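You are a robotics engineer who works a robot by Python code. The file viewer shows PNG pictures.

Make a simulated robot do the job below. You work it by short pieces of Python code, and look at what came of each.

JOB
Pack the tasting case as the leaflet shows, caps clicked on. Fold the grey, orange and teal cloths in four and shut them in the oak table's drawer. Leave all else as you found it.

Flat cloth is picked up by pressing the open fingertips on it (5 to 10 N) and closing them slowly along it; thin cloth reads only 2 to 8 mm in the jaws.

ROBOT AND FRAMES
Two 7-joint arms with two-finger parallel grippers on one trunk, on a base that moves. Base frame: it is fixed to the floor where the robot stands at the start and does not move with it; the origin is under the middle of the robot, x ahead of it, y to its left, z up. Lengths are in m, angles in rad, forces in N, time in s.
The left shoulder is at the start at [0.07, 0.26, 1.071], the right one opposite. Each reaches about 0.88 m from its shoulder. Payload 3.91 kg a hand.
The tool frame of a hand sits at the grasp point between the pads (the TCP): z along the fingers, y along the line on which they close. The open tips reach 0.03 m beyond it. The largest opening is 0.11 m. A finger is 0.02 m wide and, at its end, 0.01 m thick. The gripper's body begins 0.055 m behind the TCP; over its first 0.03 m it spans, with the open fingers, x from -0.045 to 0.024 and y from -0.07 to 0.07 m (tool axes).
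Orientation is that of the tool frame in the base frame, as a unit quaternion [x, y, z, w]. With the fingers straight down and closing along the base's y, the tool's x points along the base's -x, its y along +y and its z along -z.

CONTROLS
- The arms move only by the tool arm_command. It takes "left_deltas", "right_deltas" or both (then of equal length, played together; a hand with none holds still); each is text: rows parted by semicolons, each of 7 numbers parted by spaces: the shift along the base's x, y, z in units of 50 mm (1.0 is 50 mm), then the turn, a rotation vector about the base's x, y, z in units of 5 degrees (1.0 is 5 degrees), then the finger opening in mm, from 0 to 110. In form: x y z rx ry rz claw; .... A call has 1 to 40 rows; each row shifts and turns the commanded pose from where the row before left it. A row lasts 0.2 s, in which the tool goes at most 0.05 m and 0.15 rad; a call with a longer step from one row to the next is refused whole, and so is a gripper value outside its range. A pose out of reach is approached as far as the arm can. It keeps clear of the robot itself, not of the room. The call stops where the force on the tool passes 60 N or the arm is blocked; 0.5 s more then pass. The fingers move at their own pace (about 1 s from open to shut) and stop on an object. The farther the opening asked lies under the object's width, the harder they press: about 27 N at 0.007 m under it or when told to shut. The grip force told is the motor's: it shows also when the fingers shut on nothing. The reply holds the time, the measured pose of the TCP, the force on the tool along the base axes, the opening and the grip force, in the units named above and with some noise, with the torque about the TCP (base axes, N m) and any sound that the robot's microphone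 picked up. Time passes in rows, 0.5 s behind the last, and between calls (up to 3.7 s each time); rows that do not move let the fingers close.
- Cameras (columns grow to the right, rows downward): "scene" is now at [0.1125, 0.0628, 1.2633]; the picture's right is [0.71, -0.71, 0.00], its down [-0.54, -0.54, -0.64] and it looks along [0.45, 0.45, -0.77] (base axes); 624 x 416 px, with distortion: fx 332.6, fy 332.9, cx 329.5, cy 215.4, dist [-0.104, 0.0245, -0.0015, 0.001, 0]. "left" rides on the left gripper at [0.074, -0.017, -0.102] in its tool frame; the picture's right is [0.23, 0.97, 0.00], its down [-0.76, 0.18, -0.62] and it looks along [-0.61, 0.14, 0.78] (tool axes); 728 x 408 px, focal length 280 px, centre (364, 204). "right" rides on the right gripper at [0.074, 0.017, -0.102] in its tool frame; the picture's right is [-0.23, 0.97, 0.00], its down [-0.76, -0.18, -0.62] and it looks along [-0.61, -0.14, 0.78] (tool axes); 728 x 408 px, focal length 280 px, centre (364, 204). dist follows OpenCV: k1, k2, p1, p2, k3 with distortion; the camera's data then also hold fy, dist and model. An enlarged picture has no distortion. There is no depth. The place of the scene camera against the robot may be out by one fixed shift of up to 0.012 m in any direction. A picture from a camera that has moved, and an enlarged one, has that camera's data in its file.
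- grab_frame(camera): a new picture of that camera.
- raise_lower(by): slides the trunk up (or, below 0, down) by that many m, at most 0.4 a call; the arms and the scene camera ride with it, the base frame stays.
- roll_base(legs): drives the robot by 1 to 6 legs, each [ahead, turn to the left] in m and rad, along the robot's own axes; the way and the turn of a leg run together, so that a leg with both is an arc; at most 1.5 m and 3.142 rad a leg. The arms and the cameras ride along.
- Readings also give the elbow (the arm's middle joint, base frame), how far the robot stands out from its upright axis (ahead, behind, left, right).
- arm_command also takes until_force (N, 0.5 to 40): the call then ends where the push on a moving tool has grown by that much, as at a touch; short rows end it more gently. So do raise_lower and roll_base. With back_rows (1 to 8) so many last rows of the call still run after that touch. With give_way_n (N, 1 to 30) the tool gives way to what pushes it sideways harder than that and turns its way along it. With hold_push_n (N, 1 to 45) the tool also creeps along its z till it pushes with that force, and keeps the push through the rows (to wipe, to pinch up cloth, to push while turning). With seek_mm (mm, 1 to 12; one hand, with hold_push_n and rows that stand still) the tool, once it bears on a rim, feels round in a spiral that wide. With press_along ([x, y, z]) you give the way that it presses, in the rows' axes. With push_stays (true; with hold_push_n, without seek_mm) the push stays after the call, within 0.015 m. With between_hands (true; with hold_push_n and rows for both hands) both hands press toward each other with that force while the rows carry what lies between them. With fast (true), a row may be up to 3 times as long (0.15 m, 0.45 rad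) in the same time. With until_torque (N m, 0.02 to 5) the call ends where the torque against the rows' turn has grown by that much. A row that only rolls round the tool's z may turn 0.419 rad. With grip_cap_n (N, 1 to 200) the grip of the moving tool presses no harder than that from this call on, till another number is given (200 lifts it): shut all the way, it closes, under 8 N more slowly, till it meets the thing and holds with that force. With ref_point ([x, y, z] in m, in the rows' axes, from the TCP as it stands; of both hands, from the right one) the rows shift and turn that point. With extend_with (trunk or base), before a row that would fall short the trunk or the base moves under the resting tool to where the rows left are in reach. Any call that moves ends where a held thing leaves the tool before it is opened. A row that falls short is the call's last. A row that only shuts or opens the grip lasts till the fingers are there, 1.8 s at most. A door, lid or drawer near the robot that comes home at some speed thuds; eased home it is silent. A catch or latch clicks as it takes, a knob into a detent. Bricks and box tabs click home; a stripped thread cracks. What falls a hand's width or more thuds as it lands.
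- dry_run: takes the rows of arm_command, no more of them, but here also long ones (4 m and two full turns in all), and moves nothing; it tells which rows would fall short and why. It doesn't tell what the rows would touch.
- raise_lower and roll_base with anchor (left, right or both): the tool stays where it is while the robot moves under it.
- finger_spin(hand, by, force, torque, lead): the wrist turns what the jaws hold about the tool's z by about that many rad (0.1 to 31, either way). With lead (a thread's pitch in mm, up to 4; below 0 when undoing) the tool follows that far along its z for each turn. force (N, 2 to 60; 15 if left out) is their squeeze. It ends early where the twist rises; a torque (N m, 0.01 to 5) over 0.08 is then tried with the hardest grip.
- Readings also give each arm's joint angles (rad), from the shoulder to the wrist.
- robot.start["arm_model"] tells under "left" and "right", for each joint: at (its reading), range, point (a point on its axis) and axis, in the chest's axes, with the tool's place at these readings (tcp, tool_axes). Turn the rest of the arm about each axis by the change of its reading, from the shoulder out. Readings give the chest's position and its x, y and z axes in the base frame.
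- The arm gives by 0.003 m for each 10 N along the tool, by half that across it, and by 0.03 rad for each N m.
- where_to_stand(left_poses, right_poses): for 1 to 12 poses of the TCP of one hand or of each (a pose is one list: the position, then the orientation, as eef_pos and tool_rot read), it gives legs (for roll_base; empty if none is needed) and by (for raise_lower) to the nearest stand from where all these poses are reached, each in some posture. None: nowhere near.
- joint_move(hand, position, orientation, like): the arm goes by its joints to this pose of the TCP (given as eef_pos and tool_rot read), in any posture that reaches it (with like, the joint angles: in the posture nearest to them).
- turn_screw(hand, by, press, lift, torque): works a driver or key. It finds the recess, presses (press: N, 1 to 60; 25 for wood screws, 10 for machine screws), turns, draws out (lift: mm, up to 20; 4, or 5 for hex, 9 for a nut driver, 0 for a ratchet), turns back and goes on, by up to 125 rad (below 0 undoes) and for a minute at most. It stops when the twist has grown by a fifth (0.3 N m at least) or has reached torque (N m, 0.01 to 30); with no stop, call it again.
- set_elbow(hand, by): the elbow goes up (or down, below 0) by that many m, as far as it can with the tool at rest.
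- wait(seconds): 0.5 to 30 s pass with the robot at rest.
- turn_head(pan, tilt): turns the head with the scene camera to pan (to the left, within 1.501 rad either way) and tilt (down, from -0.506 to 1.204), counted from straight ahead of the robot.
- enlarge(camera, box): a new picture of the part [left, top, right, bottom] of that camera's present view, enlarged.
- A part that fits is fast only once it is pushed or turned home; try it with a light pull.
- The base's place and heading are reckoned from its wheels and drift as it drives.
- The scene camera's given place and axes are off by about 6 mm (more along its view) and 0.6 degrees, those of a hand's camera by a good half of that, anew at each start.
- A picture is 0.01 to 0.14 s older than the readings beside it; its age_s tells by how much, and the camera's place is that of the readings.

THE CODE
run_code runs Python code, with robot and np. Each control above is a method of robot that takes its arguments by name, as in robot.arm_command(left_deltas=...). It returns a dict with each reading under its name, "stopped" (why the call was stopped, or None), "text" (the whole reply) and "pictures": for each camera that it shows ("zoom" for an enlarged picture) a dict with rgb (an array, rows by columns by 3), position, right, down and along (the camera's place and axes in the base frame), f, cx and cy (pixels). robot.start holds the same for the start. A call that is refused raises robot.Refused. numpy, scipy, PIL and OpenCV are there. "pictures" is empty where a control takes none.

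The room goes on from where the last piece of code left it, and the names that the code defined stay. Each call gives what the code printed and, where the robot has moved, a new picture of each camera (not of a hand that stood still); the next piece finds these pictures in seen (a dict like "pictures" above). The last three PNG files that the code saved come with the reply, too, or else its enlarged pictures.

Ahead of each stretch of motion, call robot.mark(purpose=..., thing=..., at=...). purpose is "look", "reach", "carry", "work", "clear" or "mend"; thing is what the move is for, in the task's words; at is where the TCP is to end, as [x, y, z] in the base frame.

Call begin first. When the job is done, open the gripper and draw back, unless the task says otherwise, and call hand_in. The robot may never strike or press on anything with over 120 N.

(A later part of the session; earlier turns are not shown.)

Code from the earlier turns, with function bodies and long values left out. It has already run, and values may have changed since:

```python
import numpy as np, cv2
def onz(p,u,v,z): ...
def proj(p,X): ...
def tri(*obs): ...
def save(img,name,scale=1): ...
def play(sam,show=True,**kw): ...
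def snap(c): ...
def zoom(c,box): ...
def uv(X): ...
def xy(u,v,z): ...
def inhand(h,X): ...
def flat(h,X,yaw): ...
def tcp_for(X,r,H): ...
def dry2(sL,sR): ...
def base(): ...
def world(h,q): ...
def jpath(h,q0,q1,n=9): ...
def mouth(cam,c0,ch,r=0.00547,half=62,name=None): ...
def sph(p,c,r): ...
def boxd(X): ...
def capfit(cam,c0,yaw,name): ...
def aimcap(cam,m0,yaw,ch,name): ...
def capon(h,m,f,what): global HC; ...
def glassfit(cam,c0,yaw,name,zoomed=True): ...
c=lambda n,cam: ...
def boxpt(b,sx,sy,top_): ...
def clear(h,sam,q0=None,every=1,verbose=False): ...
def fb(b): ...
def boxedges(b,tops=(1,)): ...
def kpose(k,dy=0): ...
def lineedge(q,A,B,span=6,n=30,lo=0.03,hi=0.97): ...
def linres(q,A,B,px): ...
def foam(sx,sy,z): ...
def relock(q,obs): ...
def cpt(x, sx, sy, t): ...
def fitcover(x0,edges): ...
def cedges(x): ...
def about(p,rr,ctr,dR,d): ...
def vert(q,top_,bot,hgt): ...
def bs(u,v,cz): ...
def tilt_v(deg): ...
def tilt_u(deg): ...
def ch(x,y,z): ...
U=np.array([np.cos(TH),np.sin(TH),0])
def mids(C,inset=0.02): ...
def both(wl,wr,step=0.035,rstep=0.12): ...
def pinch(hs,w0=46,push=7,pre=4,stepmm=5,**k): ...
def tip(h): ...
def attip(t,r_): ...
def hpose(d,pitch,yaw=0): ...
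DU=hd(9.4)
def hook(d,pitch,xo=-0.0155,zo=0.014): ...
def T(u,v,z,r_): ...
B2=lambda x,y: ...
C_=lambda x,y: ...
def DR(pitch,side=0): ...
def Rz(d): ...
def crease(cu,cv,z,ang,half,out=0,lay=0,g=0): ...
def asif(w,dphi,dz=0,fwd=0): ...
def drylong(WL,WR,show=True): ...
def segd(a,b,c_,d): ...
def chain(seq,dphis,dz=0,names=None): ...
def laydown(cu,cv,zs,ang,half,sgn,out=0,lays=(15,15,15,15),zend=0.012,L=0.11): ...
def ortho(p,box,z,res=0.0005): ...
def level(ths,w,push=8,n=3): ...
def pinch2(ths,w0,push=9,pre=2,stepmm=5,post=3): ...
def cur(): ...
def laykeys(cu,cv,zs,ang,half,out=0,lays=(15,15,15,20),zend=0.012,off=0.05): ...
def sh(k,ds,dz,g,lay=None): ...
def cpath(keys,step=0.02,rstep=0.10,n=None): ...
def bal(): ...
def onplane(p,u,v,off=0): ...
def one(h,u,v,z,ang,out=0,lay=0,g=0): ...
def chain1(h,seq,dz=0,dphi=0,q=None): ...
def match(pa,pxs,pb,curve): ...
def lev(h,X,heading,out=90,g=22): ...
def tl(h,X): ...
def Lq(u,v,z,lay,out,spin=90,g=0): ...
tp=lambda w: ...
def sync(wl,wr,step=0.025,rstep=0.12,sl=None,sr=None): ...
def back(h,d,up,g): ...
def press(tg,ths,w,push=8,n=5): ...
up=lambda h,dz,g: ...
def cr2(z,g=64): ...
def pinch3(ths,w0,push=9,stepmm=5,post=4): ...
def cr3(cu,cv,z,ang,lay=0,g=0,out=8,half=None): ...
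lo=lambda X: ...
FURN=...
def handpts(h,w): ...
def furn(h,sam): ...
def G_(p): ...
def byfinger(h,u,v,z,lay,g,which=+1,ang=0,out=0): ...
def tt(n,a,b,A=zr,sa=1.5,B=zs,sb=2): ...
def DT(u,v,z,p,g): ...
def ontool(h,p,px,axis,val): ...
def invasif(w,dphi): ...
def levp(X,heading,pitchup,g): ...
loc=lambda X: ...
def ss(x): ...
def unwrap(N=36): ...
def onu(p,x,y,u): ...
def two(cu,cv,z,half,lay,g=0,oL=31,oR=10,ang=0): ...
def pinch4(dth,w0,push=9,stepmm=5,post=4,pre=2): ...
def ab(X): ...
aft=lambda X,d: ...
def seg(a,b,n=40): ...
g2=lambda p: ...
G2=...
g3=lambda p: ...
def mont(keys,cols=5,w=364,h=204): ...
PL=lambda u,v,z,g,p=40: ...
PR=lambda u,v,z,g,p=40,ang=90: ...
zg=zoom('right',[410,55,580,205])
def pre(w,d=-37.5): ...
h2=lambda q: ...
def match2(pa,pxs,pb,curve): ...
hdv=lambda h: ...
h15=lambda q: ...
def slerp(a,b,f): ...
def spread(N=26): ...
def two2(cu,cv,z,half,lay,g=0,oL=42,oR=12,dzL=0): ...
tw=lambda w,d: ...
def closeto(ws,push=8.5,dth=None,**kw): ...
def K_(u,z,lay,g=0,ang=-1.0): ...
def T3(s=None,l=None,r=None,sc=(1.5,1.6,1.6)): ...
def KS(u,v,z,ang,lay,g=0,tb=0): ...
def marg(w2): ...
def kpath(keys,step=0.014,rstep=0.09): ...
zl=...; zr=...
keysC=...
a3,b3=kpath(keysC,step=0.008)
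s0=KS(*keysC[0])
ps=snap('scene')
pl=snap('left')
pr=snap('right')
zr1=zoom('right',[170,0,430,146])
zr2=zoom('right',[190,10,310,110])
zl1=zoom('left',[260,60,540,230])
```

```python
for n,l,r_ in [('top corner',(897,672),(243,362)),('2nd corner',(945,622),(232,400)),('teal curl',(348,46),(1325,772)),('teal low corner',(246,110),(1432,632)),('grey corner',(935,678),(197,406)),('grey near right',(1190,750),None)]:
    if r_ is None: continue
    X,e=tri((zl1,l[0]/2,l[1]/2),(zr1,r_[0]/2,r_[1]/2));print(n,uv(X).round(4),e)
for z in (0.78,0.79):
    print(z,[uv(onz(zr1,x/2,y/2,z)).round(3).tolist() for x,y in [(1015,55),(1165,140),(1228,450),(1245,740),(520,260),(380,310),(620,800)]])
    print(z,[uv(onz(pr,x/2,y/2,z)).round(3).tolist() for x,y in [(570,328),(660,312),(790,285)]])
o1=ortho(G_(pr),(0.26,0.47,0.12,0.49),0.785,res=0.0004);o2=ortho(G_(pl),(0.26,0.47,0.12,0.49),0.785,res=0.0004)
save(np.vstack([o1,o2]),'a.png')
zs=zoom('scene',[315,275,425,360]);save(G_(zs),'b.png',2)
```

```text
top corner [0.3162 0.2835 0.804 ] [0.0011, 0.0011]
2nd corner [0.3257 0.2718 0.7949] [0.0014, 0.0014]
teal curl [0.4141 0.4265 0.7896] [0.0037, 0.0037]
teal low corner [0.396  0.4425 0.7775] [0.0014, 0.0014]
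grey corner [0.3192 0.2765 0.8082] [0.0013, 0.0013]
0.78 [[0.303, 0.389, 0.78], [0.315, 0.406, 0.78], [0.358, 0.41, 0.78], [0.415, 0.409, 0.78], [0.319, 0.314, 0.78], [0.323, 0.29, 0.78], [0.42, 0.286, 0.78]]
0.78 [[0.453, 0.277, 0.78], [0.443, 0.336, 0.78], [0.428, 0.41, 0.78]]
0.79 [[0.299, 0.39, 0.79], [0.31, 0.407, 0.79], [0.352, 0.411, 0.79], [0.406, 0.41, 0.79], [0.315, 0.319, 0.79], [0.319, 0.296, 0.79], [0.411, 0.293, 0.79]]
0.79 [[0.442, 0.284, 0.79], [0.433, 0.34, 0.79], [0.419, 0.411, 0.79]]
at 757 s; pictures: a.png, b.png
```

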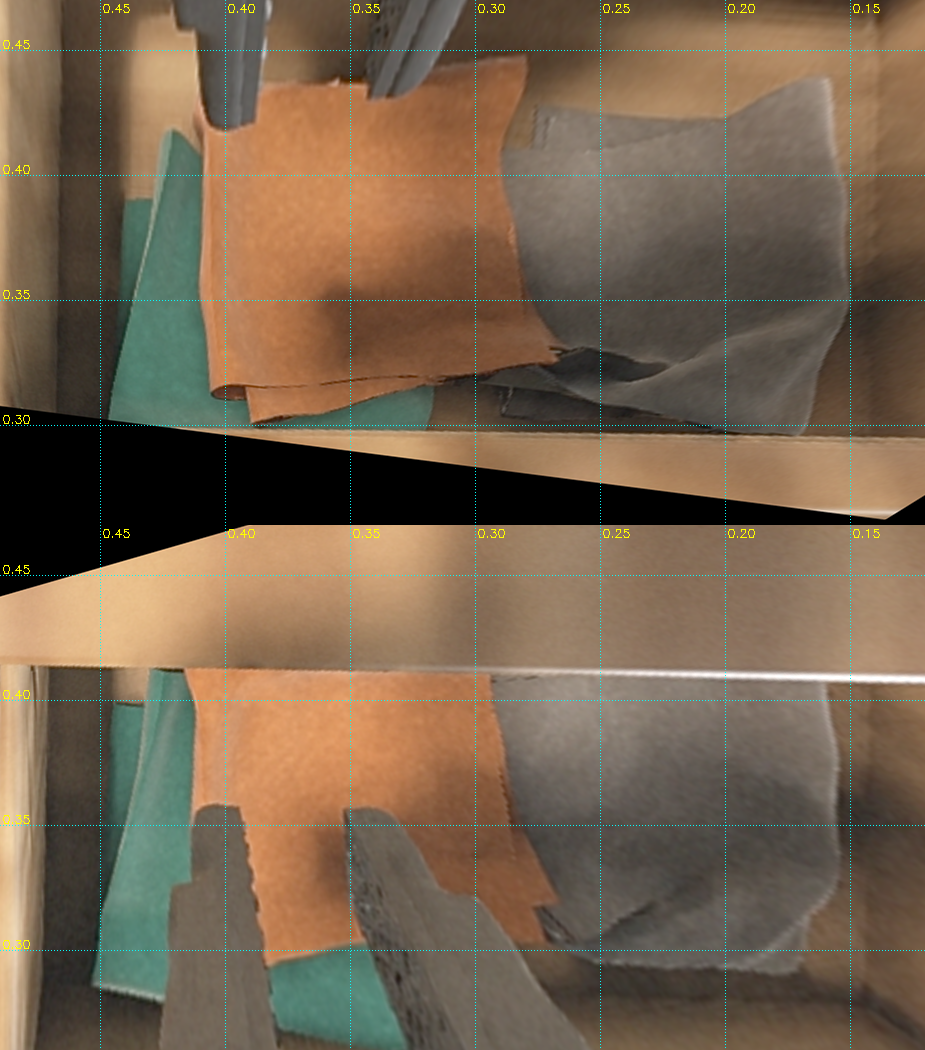

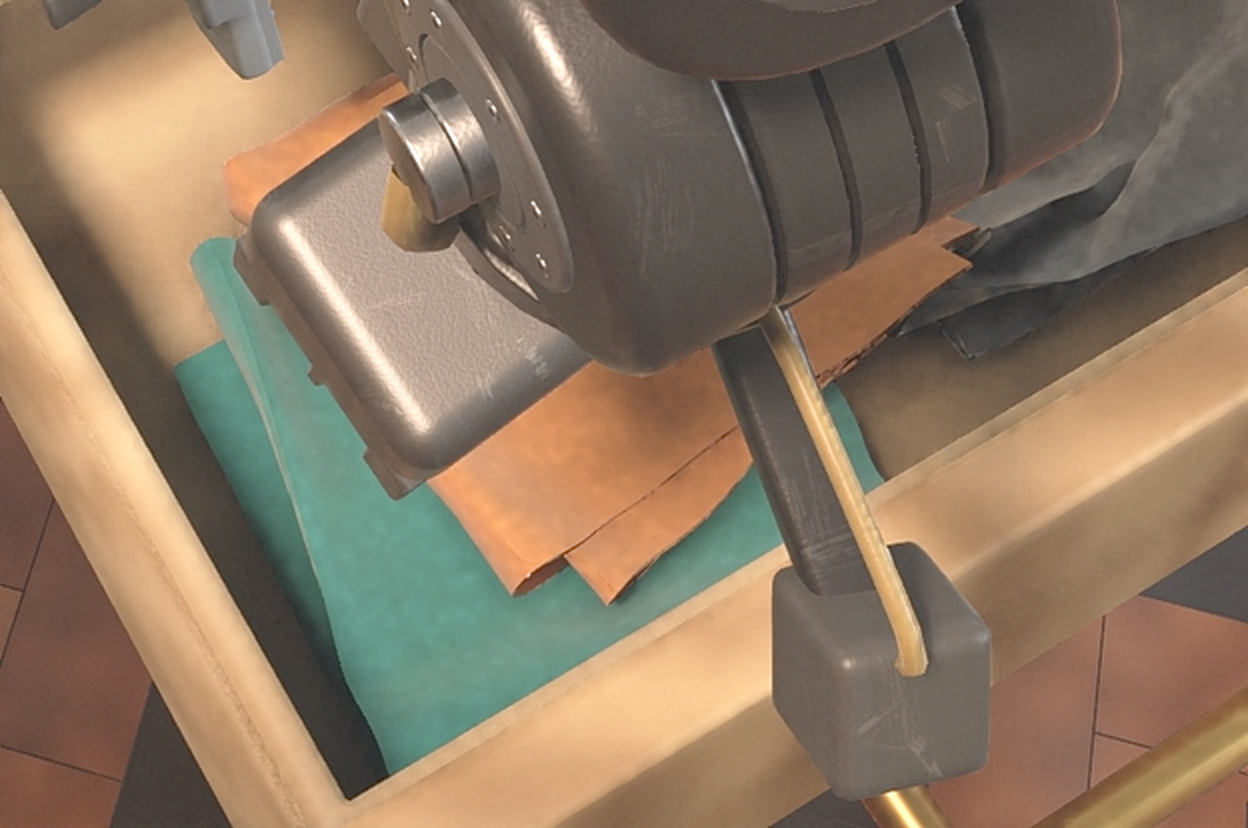

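```python
Xc=xy(0.32,0.265,0.79)
def zat(c,p,X,w):
    q=proj(p,X);h=w*p['rgb'].shape[0]/p['rgb'].shape[1]
    return zoom(c,[q[0]-w/2,q[1]-h/2,q[0]+w/2,q[1]+h/2])
zc_=zat('scene',ps,Xc,66);czl=zat('left',pl,Xc,110);czr=zat('right',pr,Xc,130)
save(G2(zc_),'a.png',2);save(G2(czl),'b.png',2);save(G2(czr),'c.png',2)
```

```text
at 757 s; pictures: a.png, b.png, c.png
```

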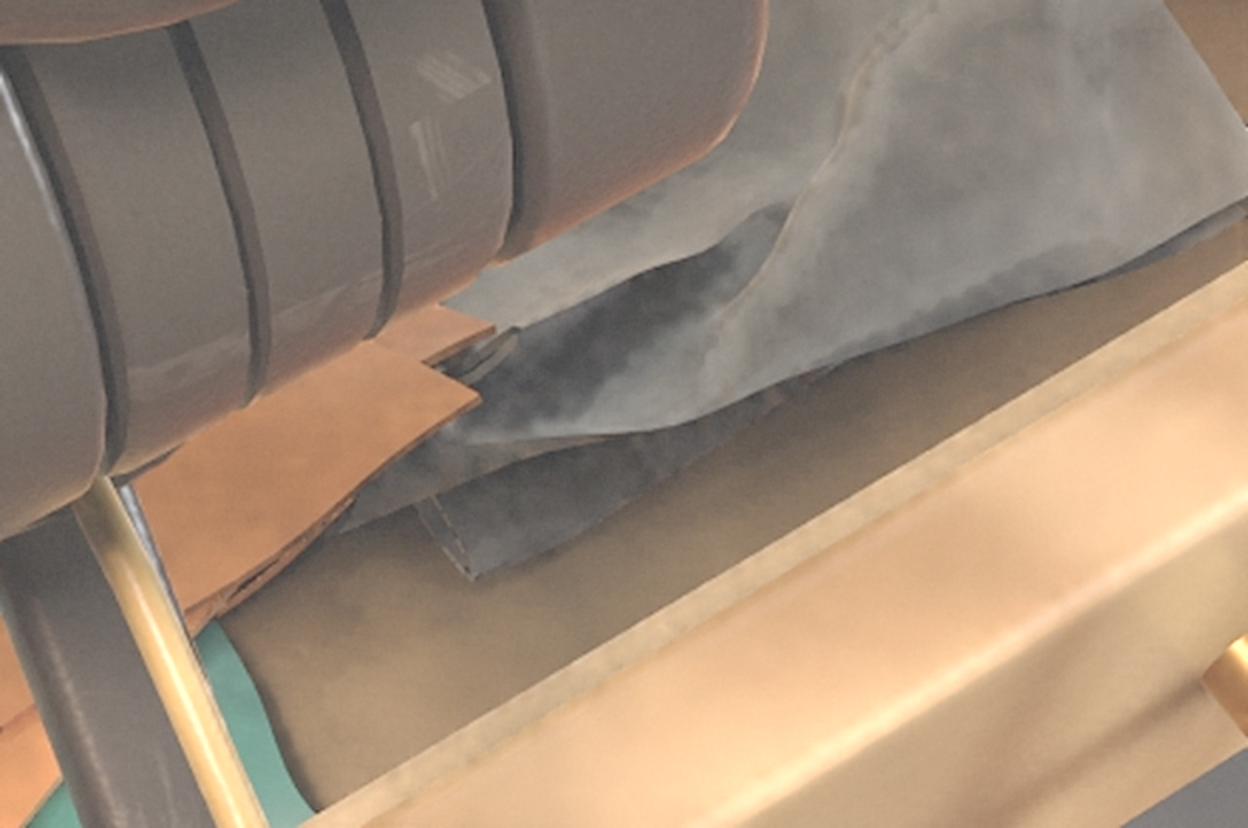

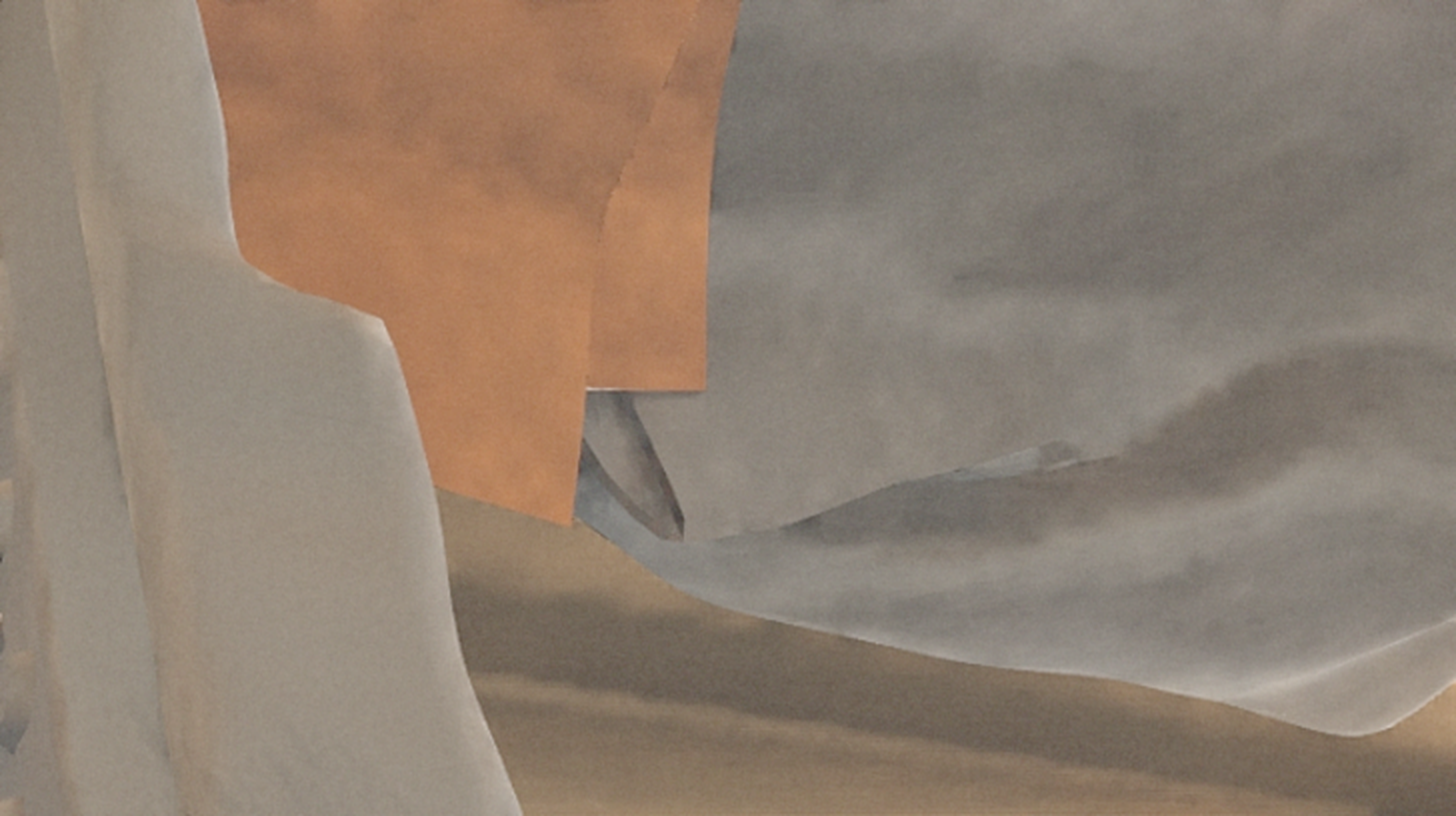

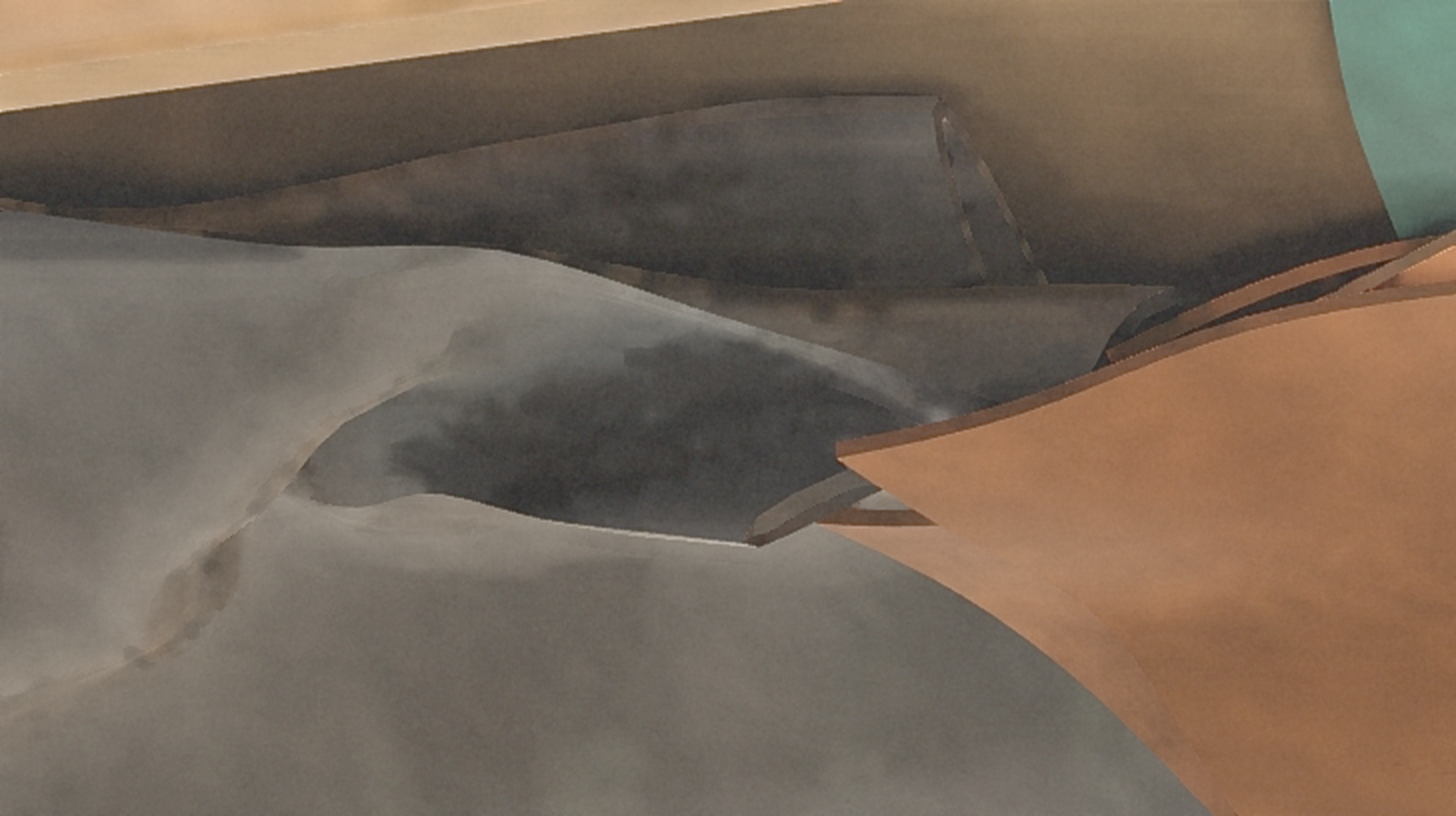

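```python
sc=(2,2,2)
for n,s,l,r_ in [('or top',(481,397),(572,525),(838,450)),('or 2nd',(495,328),(706,389),(818,523)),('pleat tip',(518,329),(682,540),(752,542)),('pleat root',(790,205),(1110,457),(300,490)),('grey low corner',(476,576),None,(938,98)),('grey 2nd',(335,535),None,(1168,288)),('teal edge/orange',(217,619),None,(1397,238))]:
    print(n,T3(s,l,r_,sc), T3(None,l,r_,sc) if l else '', T3(s,None,r_,sc))
```

```text
or top (array([0.3194, 0.2863, 0.8079]), [0.0052, 0.0012, 0.005]) (array([0.316 , 0.2835, 0.8044]), [0.0011, 0.0011]) (array([0.3238, 0.2794, 0.7975]), [0.0048, 0.0048])
or 2nd (array([0.3285, 0.2748, 0.7988]), [0.0051, 0.0012, 0.0049]) (array([0.3253, 0.2718, 0.7952]), [0.0012, 0.0012]) (array([0.3325, 0.2686, 0.7898]), [0.0048, 0.0048])
pleat tip (array([0.3227, 0.2793, 0.812 ]), [0.0052, 0.0012, 0.0049]) (array([0.3193, 0.2764, 0.8085]), [0.001, 0.001]) (array([0.3271, 0.2723, 0.802 ]), [0.0048, 0.0048])
pleat root (array([0.325 , 0.2311, 0.7937]), [0.0052, 0.0005, 0.0049]) (array([0.3218, 0.227 , 0.7897]), [0.0002, 0.0002]) (array([0.3274, 0.2269, 0.7878]), [0.005, 0.005])
grey low corner (array([0.3134, 0.2828, 0.7715]), [0.0048, 0.0048])  (array([0.3134, 0.2828, 0.7715]), [0.0048, 0.0048])
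grey 2nd (array([0.3273, 0.2931, 0.7707]), [0.0044, 0.0044])  (array([0.3273, 0.2931, 0.7707]), [0.0044, 0.0044])
teal edge/orange (array([0.3297, 0.3072, 0.7602]), [0.0042, 0.0042])  (array([0.3297, 0.3072, 0.7602]), [0.0042, 0.0042])
at 757 s; pictures: none, as the robot has not moved
```

```python
G=xy(0.36,0.27,0.78)
out=[]
for k,v in list(globals().items()):
    if isinstance(v,dict) and 'rgb' in v and 'position' in v:
        try:
            q=proj(v,G);d=(G-np.array(v['position']))@np.array(v['along'])
            H,W=v['rgb'].shape[:2]
            if d>0 and -100<q[0]<W+100 and -100<q[1]<H+100:
                out.append((k,uv(np.array(v['position'])).round(3).tolist(),round(v['f']),q.round().tolist(),round(float(d),2)))
        except Exception as e: pass
for o in out: print(o)
```

```text
('s1', [0.153, -0.005, 1.29], 333, [150.0, 414.0], 0.47)
('zr', [0.221, 0.354, 0.972], 571, [317.0, 215.0], 0.23)
('s3', [0.147, 0.016, 1.284], 333, [210.0, 359.0], 0.52)
('s1c', [0.143, -0.005, 1.283], 333, [150.0, 409.0], 0.47)
('s3c', [0.137, 0.014, 1.278], 333, [210.0, 354.0], 0.52)
('zs', [0.131, 0.586, 1.444], 1546, [456.0, 83.0], 0.73)
('sb', [0.14, 0.676, 1.441], 696, [406.0, 414.0], 0.6)
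('pl', [0.481, 0.45, 1.02], 280, [458.0, 158.0], 0.3)
('pr', [0.222, 0.429, 0.998], 280, [239.0, 97.0], 0.26)
('r4', [0.301, -0.128, 1.24], 280, [644.0, 40.0], 0.4)
('l4', [0.271, 0.507, 1.137], 280, [120.0, -4.0], 0.29)
('s4', [0.154, 0.029, 1.335], 333, [229.0, 364.0], 0.56)
('lc', [0.371, 0.526, 1.179], 280, [309.0, 129.0], 0.45)
('zl', [0.48, 0.374, 0.996], 571, [334.0, 278.0], 0.26)
('rc', [0.362, 0.263, 1.177], 280, [393.0, -92.0], 0.27)
('cl', [0.354, 0.494, 0.987], 280, [239.0, 198.0], 0.28)
('ps', [0.131, 0.586, 1.444], 333, [402.0, 292.0], 0.73)
('z1', [0.131, 0.585, 1.444], 1020, [327.0, 224.0], 0.73)
('zc_', [0.131, 0.586, 1.444], 2964, [184.0, 105.0], 0.73)
('cr_', [0.342, 0.236, 0.984], 280, [513.0, -53.0], 0.14)
('zr1', [0.222, 0.429, 0.998], 783, [194.0, 271.0], 0.26)
('zr2', [0.222, 0.429, 0.998], 1143, [320.0, 355.0], 0.26)
('zl1', [0.481, 0.45, 1.02], 672, [503.0, 234.0], 0.3)
('czr', [0.222, 0.429, 0.998], 1568, [567.0, 405.0], 0.26)
('czl', [0.481, 0.45, 1.02], 1854, [436.0, -21.0], 0.3)
('zg', [0.459, 0.343, 1.124], 762, [266.0, 245.0], 0.34)
('pl0', [0.552, 0.946, 1.034], 280, [191.0, 360.0], 0.57)
at 757 s; pictures: none, as the robot has not moved
```

```python
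save(G2(zg),'a.png',2);save(G2(zr),'b.png',2);save(G2(zl),'c.png',2)
```

```text
at 757 s; pictures: a.png, b.png, c.png
```

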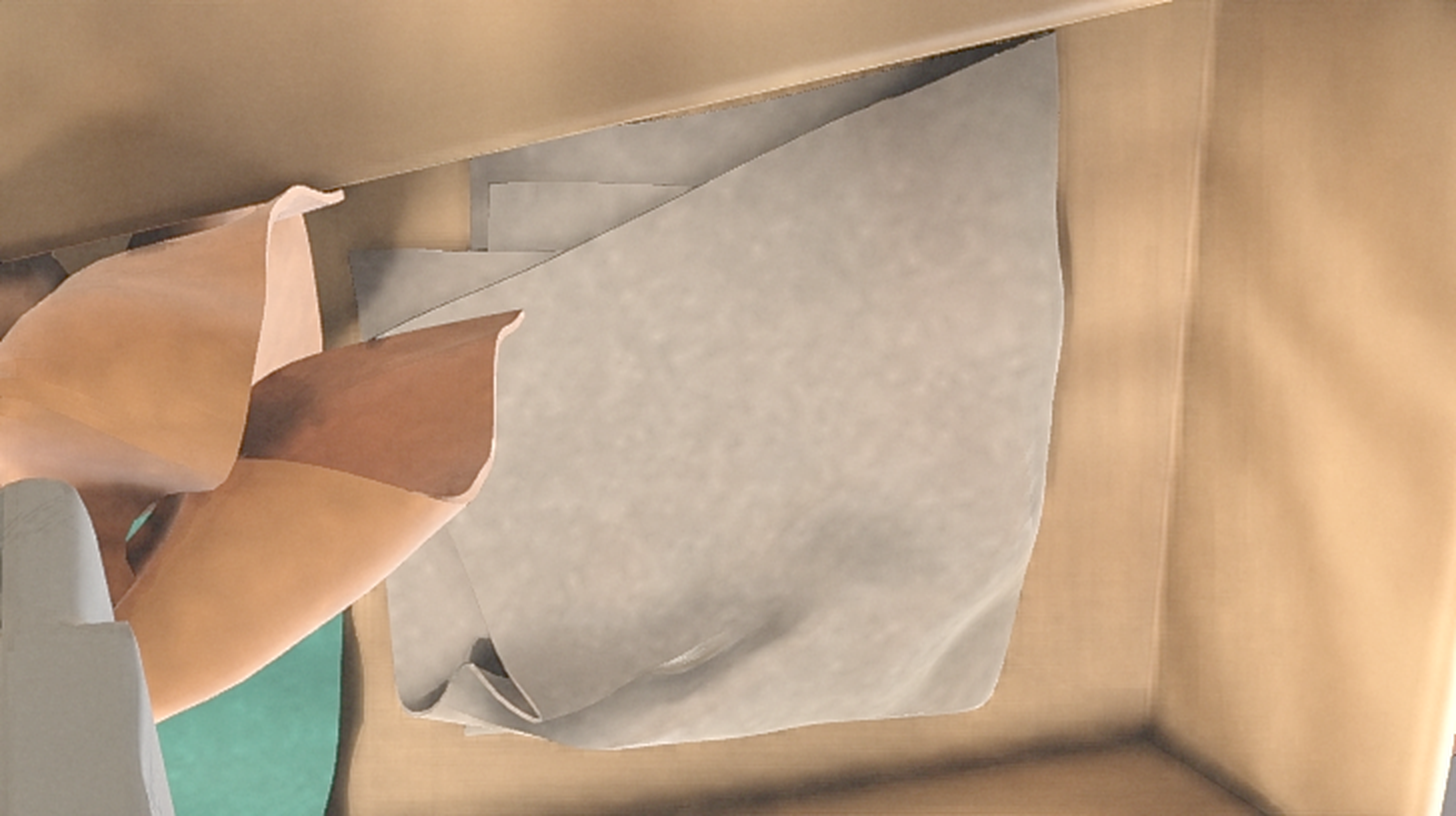

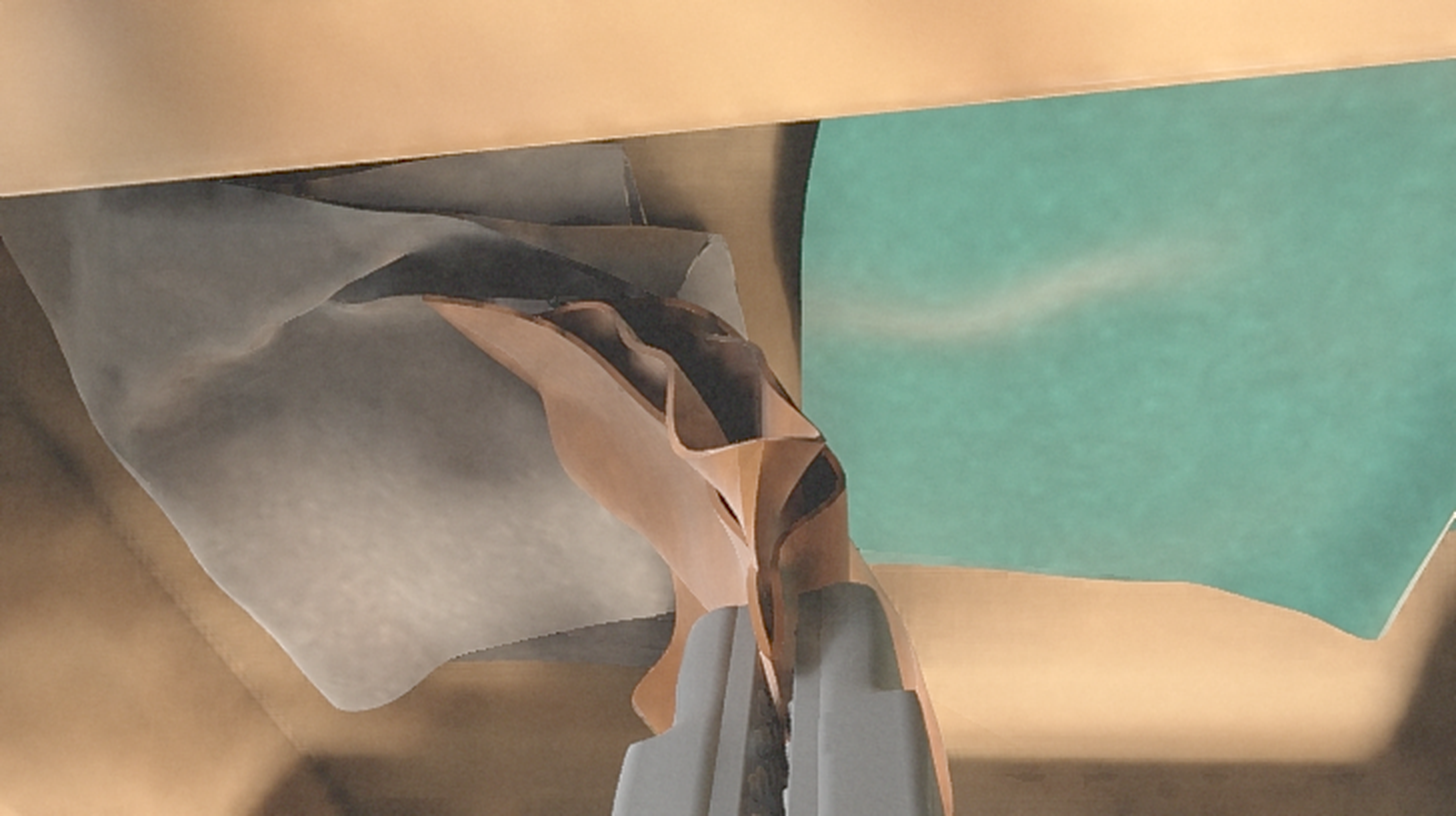

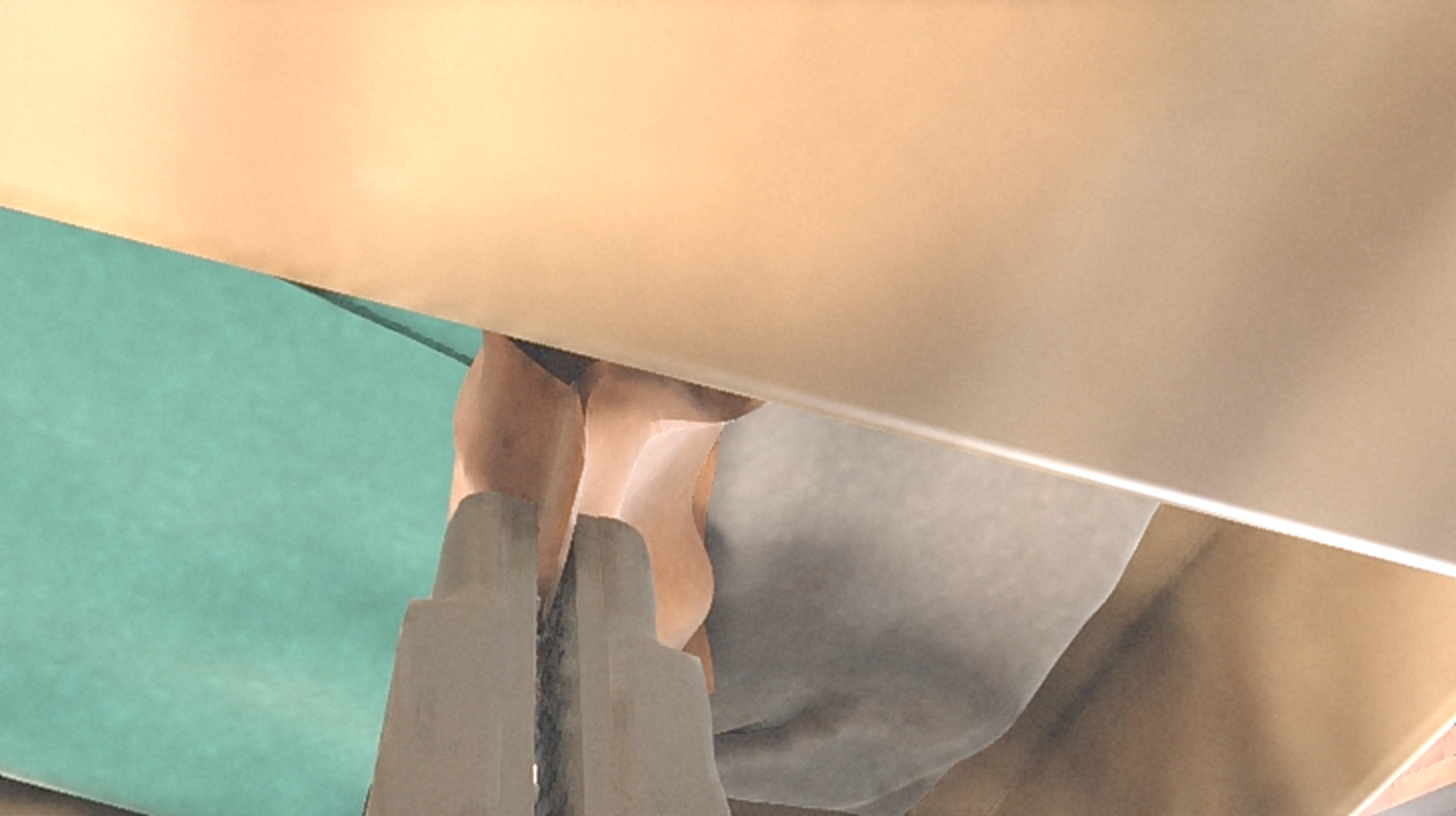

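```python
print(FURN, U, DU)
def camat(h,w):
    s=1 if h=='right' else -1
    p,r=w[:2]
    return dict(position=p+r.apply([0.074,0.017*s,-0.102]),right=r.apply([-0.23*s,0.97,0]),down=r.apply([-0.76,-0.18*s,-0.62]),along=r.apply([-0.61,-0.14*s,0.78]),f=280,cx=364,cy=204)
# profile of the grey's near edge: tangent rays in the u-z plane
def raysec(p,pts,v):
    # ray through polyline pixel whose hit at z=0.785 has given v
    P=np.array(pts,float)/2;X=np.array([uv(onz(p,x,y,0.785)) for x,y in P]);o=np.argsort(X[:,1])
    return [float(np.interp(v,X[o,1],X[o,0]))]
for v in (0.235,0.245,0.255,0.265):
    print(v,'low loop(r)',np.round(raysec(czr,[(150,207),(450,150),(750,100),(938,98)],v),4),'upper sil(r)',np.round(raysec(czr,[(0,205),(300,245),(490,250),(600,265),(760,288),(1168,288)],v),4),
      'ridge(r)',np.round(raysec(czr,[(300,245),(490,250),(700,315),(940,410)],v),4),'sil(l)',np.round(raysec(czl,[(580,520),(680,590),(800,625),(1000,668),(1240,700)],v),4),
      'tip(r)',np.round(raysec(czr,[(300,490),(430,495),(560,520),(752,542)],v),4),'tip(l)',np.round(raysec(czl,[(682,540),(800,520),(900,483),(1110,457)],v),4))
```

```text
{'table': ((0.442, -0.07, 0.871), (0.85, 0.575, 0.9)), 'panel': ((0.249, 0.1, 0.74), (0.268, 0.503, 0.866)), 'fwall': ((0.268, 0.12, 0.76), (0.278, 0.485, 0.849)), 'lwall': ((0.268, 0.475, 0.76), (0.6, 0.485, 0.849)), 'rwall': ((0.268, 0.12, 0.76), (0.6, 0.131, 0.849)), 'cab': ((0.407, 0.583, 0), (0.85, 1.6, 0.9))} [0.9851 0.1719 0.    ] [0.9866 0.1633 0.    ]
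0.235 low loop(r) [0.3035] upper sil(r) [0.3069] ridge(r) [0.3074] sil(l) [0.2935] tip(r) [0.3262] tip(l) [0.314]
0.245 low loop(r) [0.3031] upper sil(r) [0.3086] ridge(r) [0.3086] sil(l) [0.2945] tip(r) [0.3292] tip(l) [0.3088]
0.255 low loop(r) [0.3028] upper sil(r) [0.3105] ridge(r) [0.3114] sil(l) [0.296] tip(r) [0.3315] tip(l) [0.3034]
0.265 low loop(r) [0.3027] upper sil(r) [0.3131] ridge(r) [0.3164] sil(l) [0.3004] tip(r) [0.3318] tip(l) [0.3019]
at 757 s; pictures: none, as the robot has not moved
```

```python
hovR=one('right',0.346,0.252,0.835,0,2,0,62)
dnR=one('right',0.346,0.252,0.775,0,2,0,56);endR=one('right',0.364,0.252,0.775,0,2,0,92)
furn('right',[dnR]);furn('right',[endR])
tg=[xy(0.32,0.275,0.8),xy(0.41,0.28,0.775),xy(0.36,0.34,0.78),xy(0.44,0.16,0.78)]
for c in [(0.37,0.50,0.95,0,12,0),(0.36,0.47,0.95,0,22,0),(0.36,0.46,0.94,0,30,0),(0.36,0.48,0.94,0,35,0),(0.34,0.48,0.94,0,40,0)]:
    w=one('left',*c,20);cm=camat('left',w);print(c,uv(cm['position']).round(3),proj(cm,np.array(tg)).round().tolist())
    furn('left',[w]);chain([(w,dnR)],[0])
cm=camat('right',dnR);print(uv(cm['position']).round(3),proj(cm,np.array(tg)).round().tolist())
```

```text
right {'table': (0.026, 0), 'panel': (0.008, 0), 'fwall': (0.01, 0), 'lwall': (0.181, 0), 'rwall': (0.048, 0), 'cab': (0.289, 0)}
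right {'table': (0.008, 0), 'panel': (0.026, 0), 'fwall': (0.019, 0), 'lwall': (0.181, 0), 'rwall': (0.048, 0), 'cab': (0.289, 0)}
(0.37, 0.5, 0.95, 0, 12, 0) [0.353 0.6   1.064] [[301.0, 199.0], [363.0, 195.0], [336.0, 163.0], [364.0, 241.0]]
left {'table': (0.071, 0), 'panel': (0.116, 0), 'fwall': (0.125, 0), 'lwall': (0.102, 0), 'rwall': (0.374, 0), 'cab': (0.089, 0)}
0 L err 0.01 m 0.16 [ 1.92  0.21 -2.09  2.35 -0.92 -0.23  2.66] | R err 0.01 m 0.20 [ 1.59  0.14 -2.36  1.54 -0.76  0.07  0.78] | arms 0.313
(0.36, 0.47, 0.95, 0, 22, 0) [0.343 0.588 1.045] [[315.0, 156.0], [380.0, 153.0], [353.0, 117.0], [378.0, 200.0]]
left {'table': (0.077, 0), 'panel': (0.108, 0), 'fwall': (0.115, 0), 'lwall': (0.097, 0), 'rwall': (0.346, 0), 'cab': (0.117, 0)}
0 L err 0.02 m 0.13 [ 1.88  0.22 -2.09  2.38 -0.86 -0.44  2.64] | R err 0.01 m 0.20 [ 1.59  0.14 -2.36  1.54 -0.76  0.07  0.78] | arms 0.307
(0.36, 0.46, 0.94, 0, 30, 0) [0.343 0.59  1.017] [[318.0, 133.0], [387.0, 129.0], [359.0, 92.0], [384.0, 176.0]]
left {'table': (0.071, 0), 'panel': (0.1, 0), 'fwall': (0.106, 0), 'lwall': (0.086, 0), 'rwall': (0.334, 0), 'cab': (0.106, 0)}
0 L err 0.02 m 0.11 [ 1.8   0.27 -2.12  2.4  -0.77 -0.64  2.53] | R err 0.01 m 0.20 [ 1.59  0.14 -2.36  1.54 -0.76  0.07  0.78] | arms 0.311
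(0.36, 0.48, 0.94, 0, 35, 0) [0.343 0.616 1.006] [[320.0, 125.0], [387.0, 122.0], [359.0, 88.0], [385.0, 164.0]]
left {'table': (0.071, 0), 'panel': (0.099, 0), 'fwall': (0.105, 0), 'lwall': (0.085, 0), 'rwall': (0.354, 0), 'cab': (0.094, 0)}
0 L err 0.02 m 0.03 [ 1.79  0.34 -2.22  2.49 -0.62 -0.8   2.4 ] | R err 0.01 m 0.20 [ 1.59  0.14 -2.36  1.54 -0.76  0.07  0.78] | arms 0.340
(0.34, 0.48, 0.94, 0, 40, 0) [0.323 0.622 0.994] [[338.0, 112.0], [405.0, 108.0], [380.0, 76.0], [399.0, 149.0]]
left {'table': (0.089, 0), 'panel': (0.085, 0), 'fwall': (0.094, 0), 'lwall': (0.085, 0), 'rwall': (0.355, 0), 'cab': (0.095, 0)}
0 L err 0.38 m 0.00 [ 1.85  0.22 -2.52  2.51 -0.1  -0.98  2.13] | R err 0.01 m 0.20 [ 1.59  0.14 -2.36  1.54 -0.76  0.07  0.78] | arms 0.346
[0.329 0.173 0.904] [[425.0, 215.0], [277.0, 219.0], [374.0, 270.0], [55.0, 11.0]]
at 757 s; pictures: none, as the robot has not moved
```

```python
def hh(sL,sR):
    best=(9,0)
    def dense(h,w):
        g=w[2]/1000;o=[]
        for x in np.linspace(-0.045,0.024,5):
            for y in np.linspace(-0.07,0.07,11):
                for z in(-0.055,-0.07,-0.085): o.append((x,y,z))
        for z in np.linspace(-0.09,-0.2,6):
            for a in np.linspace(0,6.28,12): o.append((0.045*np.cos(a),0.045*np.sin(a),z))
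        return np.vstack([w[0]+w[1].apply(np.array(o)),handpts(h,w)])
    for i,(a,b) in enumerate(zip(sL,sR)):
        A=dense('left',a);B=dense('right',b);d=np.linalg.norm(A[:,None]-B[None],axis=2).min()
        if d<best[0]: best=(round(float(d),3),i)
    print('hand-hand',best)
pkL=one('left',0.36,0.46,0.945,0,28,0,50)
sL,sR=sync([one('left',0.405,0.43,0.915,-78,5,6,28),one('left',0.385,0.452,0.938,-38,16,3,40),pkL],
           [one('right',0.325,0.355,0.90,-78,14,6,28),one('right',0.335,0.275,0.885,-38,8,2,45),hovR],step=0.025,rstep=0.13)
print(len(sL));hh(sL,sR);furn('left',sL);furn('right',sR);dry2(sL,sR)
chain(list(zip(sL,sR))[::2],[0]*20);clear('left',sL,every=2);clear('right',sR,every=2)
```

```text
15
hand-hand (0.014, 0)
left {'table': (0.026, 0), 'panel': (0.094, 14), 'fwall': (0.103, 14), 'lwall': (0.062, 0), 'rwall': (0.265, 0), 'cab': (0.112, 3)}
right {'table': (0.032, 14), 'panel': (0.033, 11), 'fwall': (0.025, 11), 'lwall': (0.077, 0), 'rwall': (0.106, 14), 'cab': (0.148, 0)}
every row is in reach
0 L err 0.00 m 0.49 [ 1.76  0.12 -2.08  1.89 -0.93 -0.04  0.89] | R err 0.00 m 0.07 [ 1.63  0.01 -1.92  2.13 -1.32 -0.43  2.93] | arms 0.129
1 L err 0.00 m 0.51 [ 1.78  0.18 -2.04  1.95 -0.96  0.    1.04] | R err 0.00 m 0.26 [ 1.64  0.19 -1.92  2.13 -1.2  -0.37  2.56] | arms 0.164
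2 L err 0.00 m 0.50 [ 1.77  0.24 -2.    2.01 -0.96 -0.03  1.28] | R err 0.00 m 0.35 [ 1.64  0.29 -1.93  2.05 -1.12 -0.27  2.14] | arms 0.191
3 L err 0.00 m 0.43 [ 1.76  0.29 -1.96  2.08 -0.95 -0.07  1.53] | R err 0.00 m 0.41 [ 1.65  0.35 -1.96  1.95 -1.06 -0.15  1.76] | arms 0.226
4 L err 0.00 m 0.35 [ 1.75  0.33 -1.94  2.16 -0.94 -0.15  1.79] | R err 0.00 m 0.43 [ 1.66  0.36 -2.    1.85 -1.03 -0.04  1.42] | arms 0.258
5 L err 0.00 m 0.25 [ 1.73  0.35 -1.93  2.26 -0.93 -0.31  2.07] | R err 0.00 m 0.45 [ 1.64  0.32 -2.05  1.76 -1.02 -0.    1.15] | arms 0.273
6 L err 0.00 m 0.16 [ 1.73  0.33 -1.94  2.35 -0.95 -0.48  2.39] | R err 0.00 m 0.46 [ 1.63  0.27 -2.1   1.68 -1.    0.03  0.89] | arms 0.288
7 L err 0.00 m 0.12 [ 1.73  0.3  -1.97  2.4  -0.97 -0.57  2.59] | R err 0.00 m 0.44 [ 1.62  0.24 -2.13  1.64 -1.    0.04  0.75] | arms 0.296
left least shelf clearance (np.float64(0.12), 'fore', 2)
right least shelf clearance (np.float64(0.245), 'p5', 14)
at 757 s; pictures: scene
```

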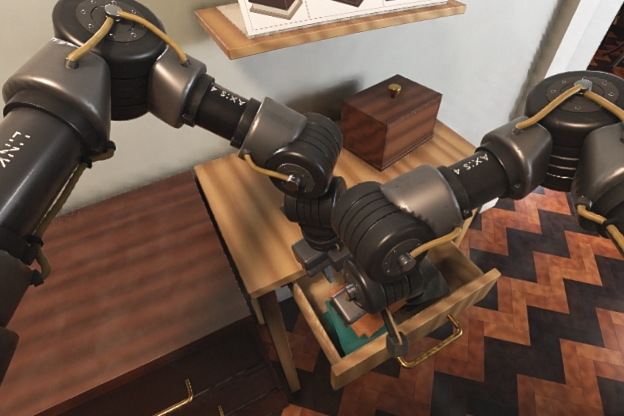

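```python
robot.mark(purpose='mend',thing='pleat in the grey cloth',at=[float(x) for x in dnR[0]])
r=play({'left':sL,'right':sR},until_force=None) if False else play({'left':sL,'right':sR})
ps=snap('scene');pl=snap('left');pr=snap('right')
zc_=zoom('scene',[335,255,455,345]);czl=zat('left',pl,xy(0.36,0.28,0.785),190);czr=zat('right',pr,xy(0.36,0.26,0.785),380)
save(G_(zc_),'a.png',2);save(G2(czl),'b.png',2);save(G2(czr),'c.png',2)
```

```text
t=761.3 stopped=None
 left: p=[0.2733, 0.5294, 0.9715] z=[ 0.082 -0.463 -0.883] y=[0.985 0.171 0.002] F=[-0.1, -0.5, -0.1] T=[0.07, -0.02, -0.01] w=0.051 g=0.0 elb=[0.442, 0.76, 1.306]
 right: p=[0.2964, 0.3064, 0.8642] z=[-0.003  0.037 -0.999] y=[-0.986 -0.168 -0.003] F=[-0.2, 0.2, -0.2] T=[-0.04, -0.02, -0.01] w=0.0621 g=0.0 elb=[0.149, 0.162, 1.256]
  | left joints allow a turn about the tool's z of: [5.585, -0.349]
  | right joints allow a turn about the tool's z of: [2.443, -3.84]
at 761 s; pictures: scene, right, left, a.png, b.png, c.png
```

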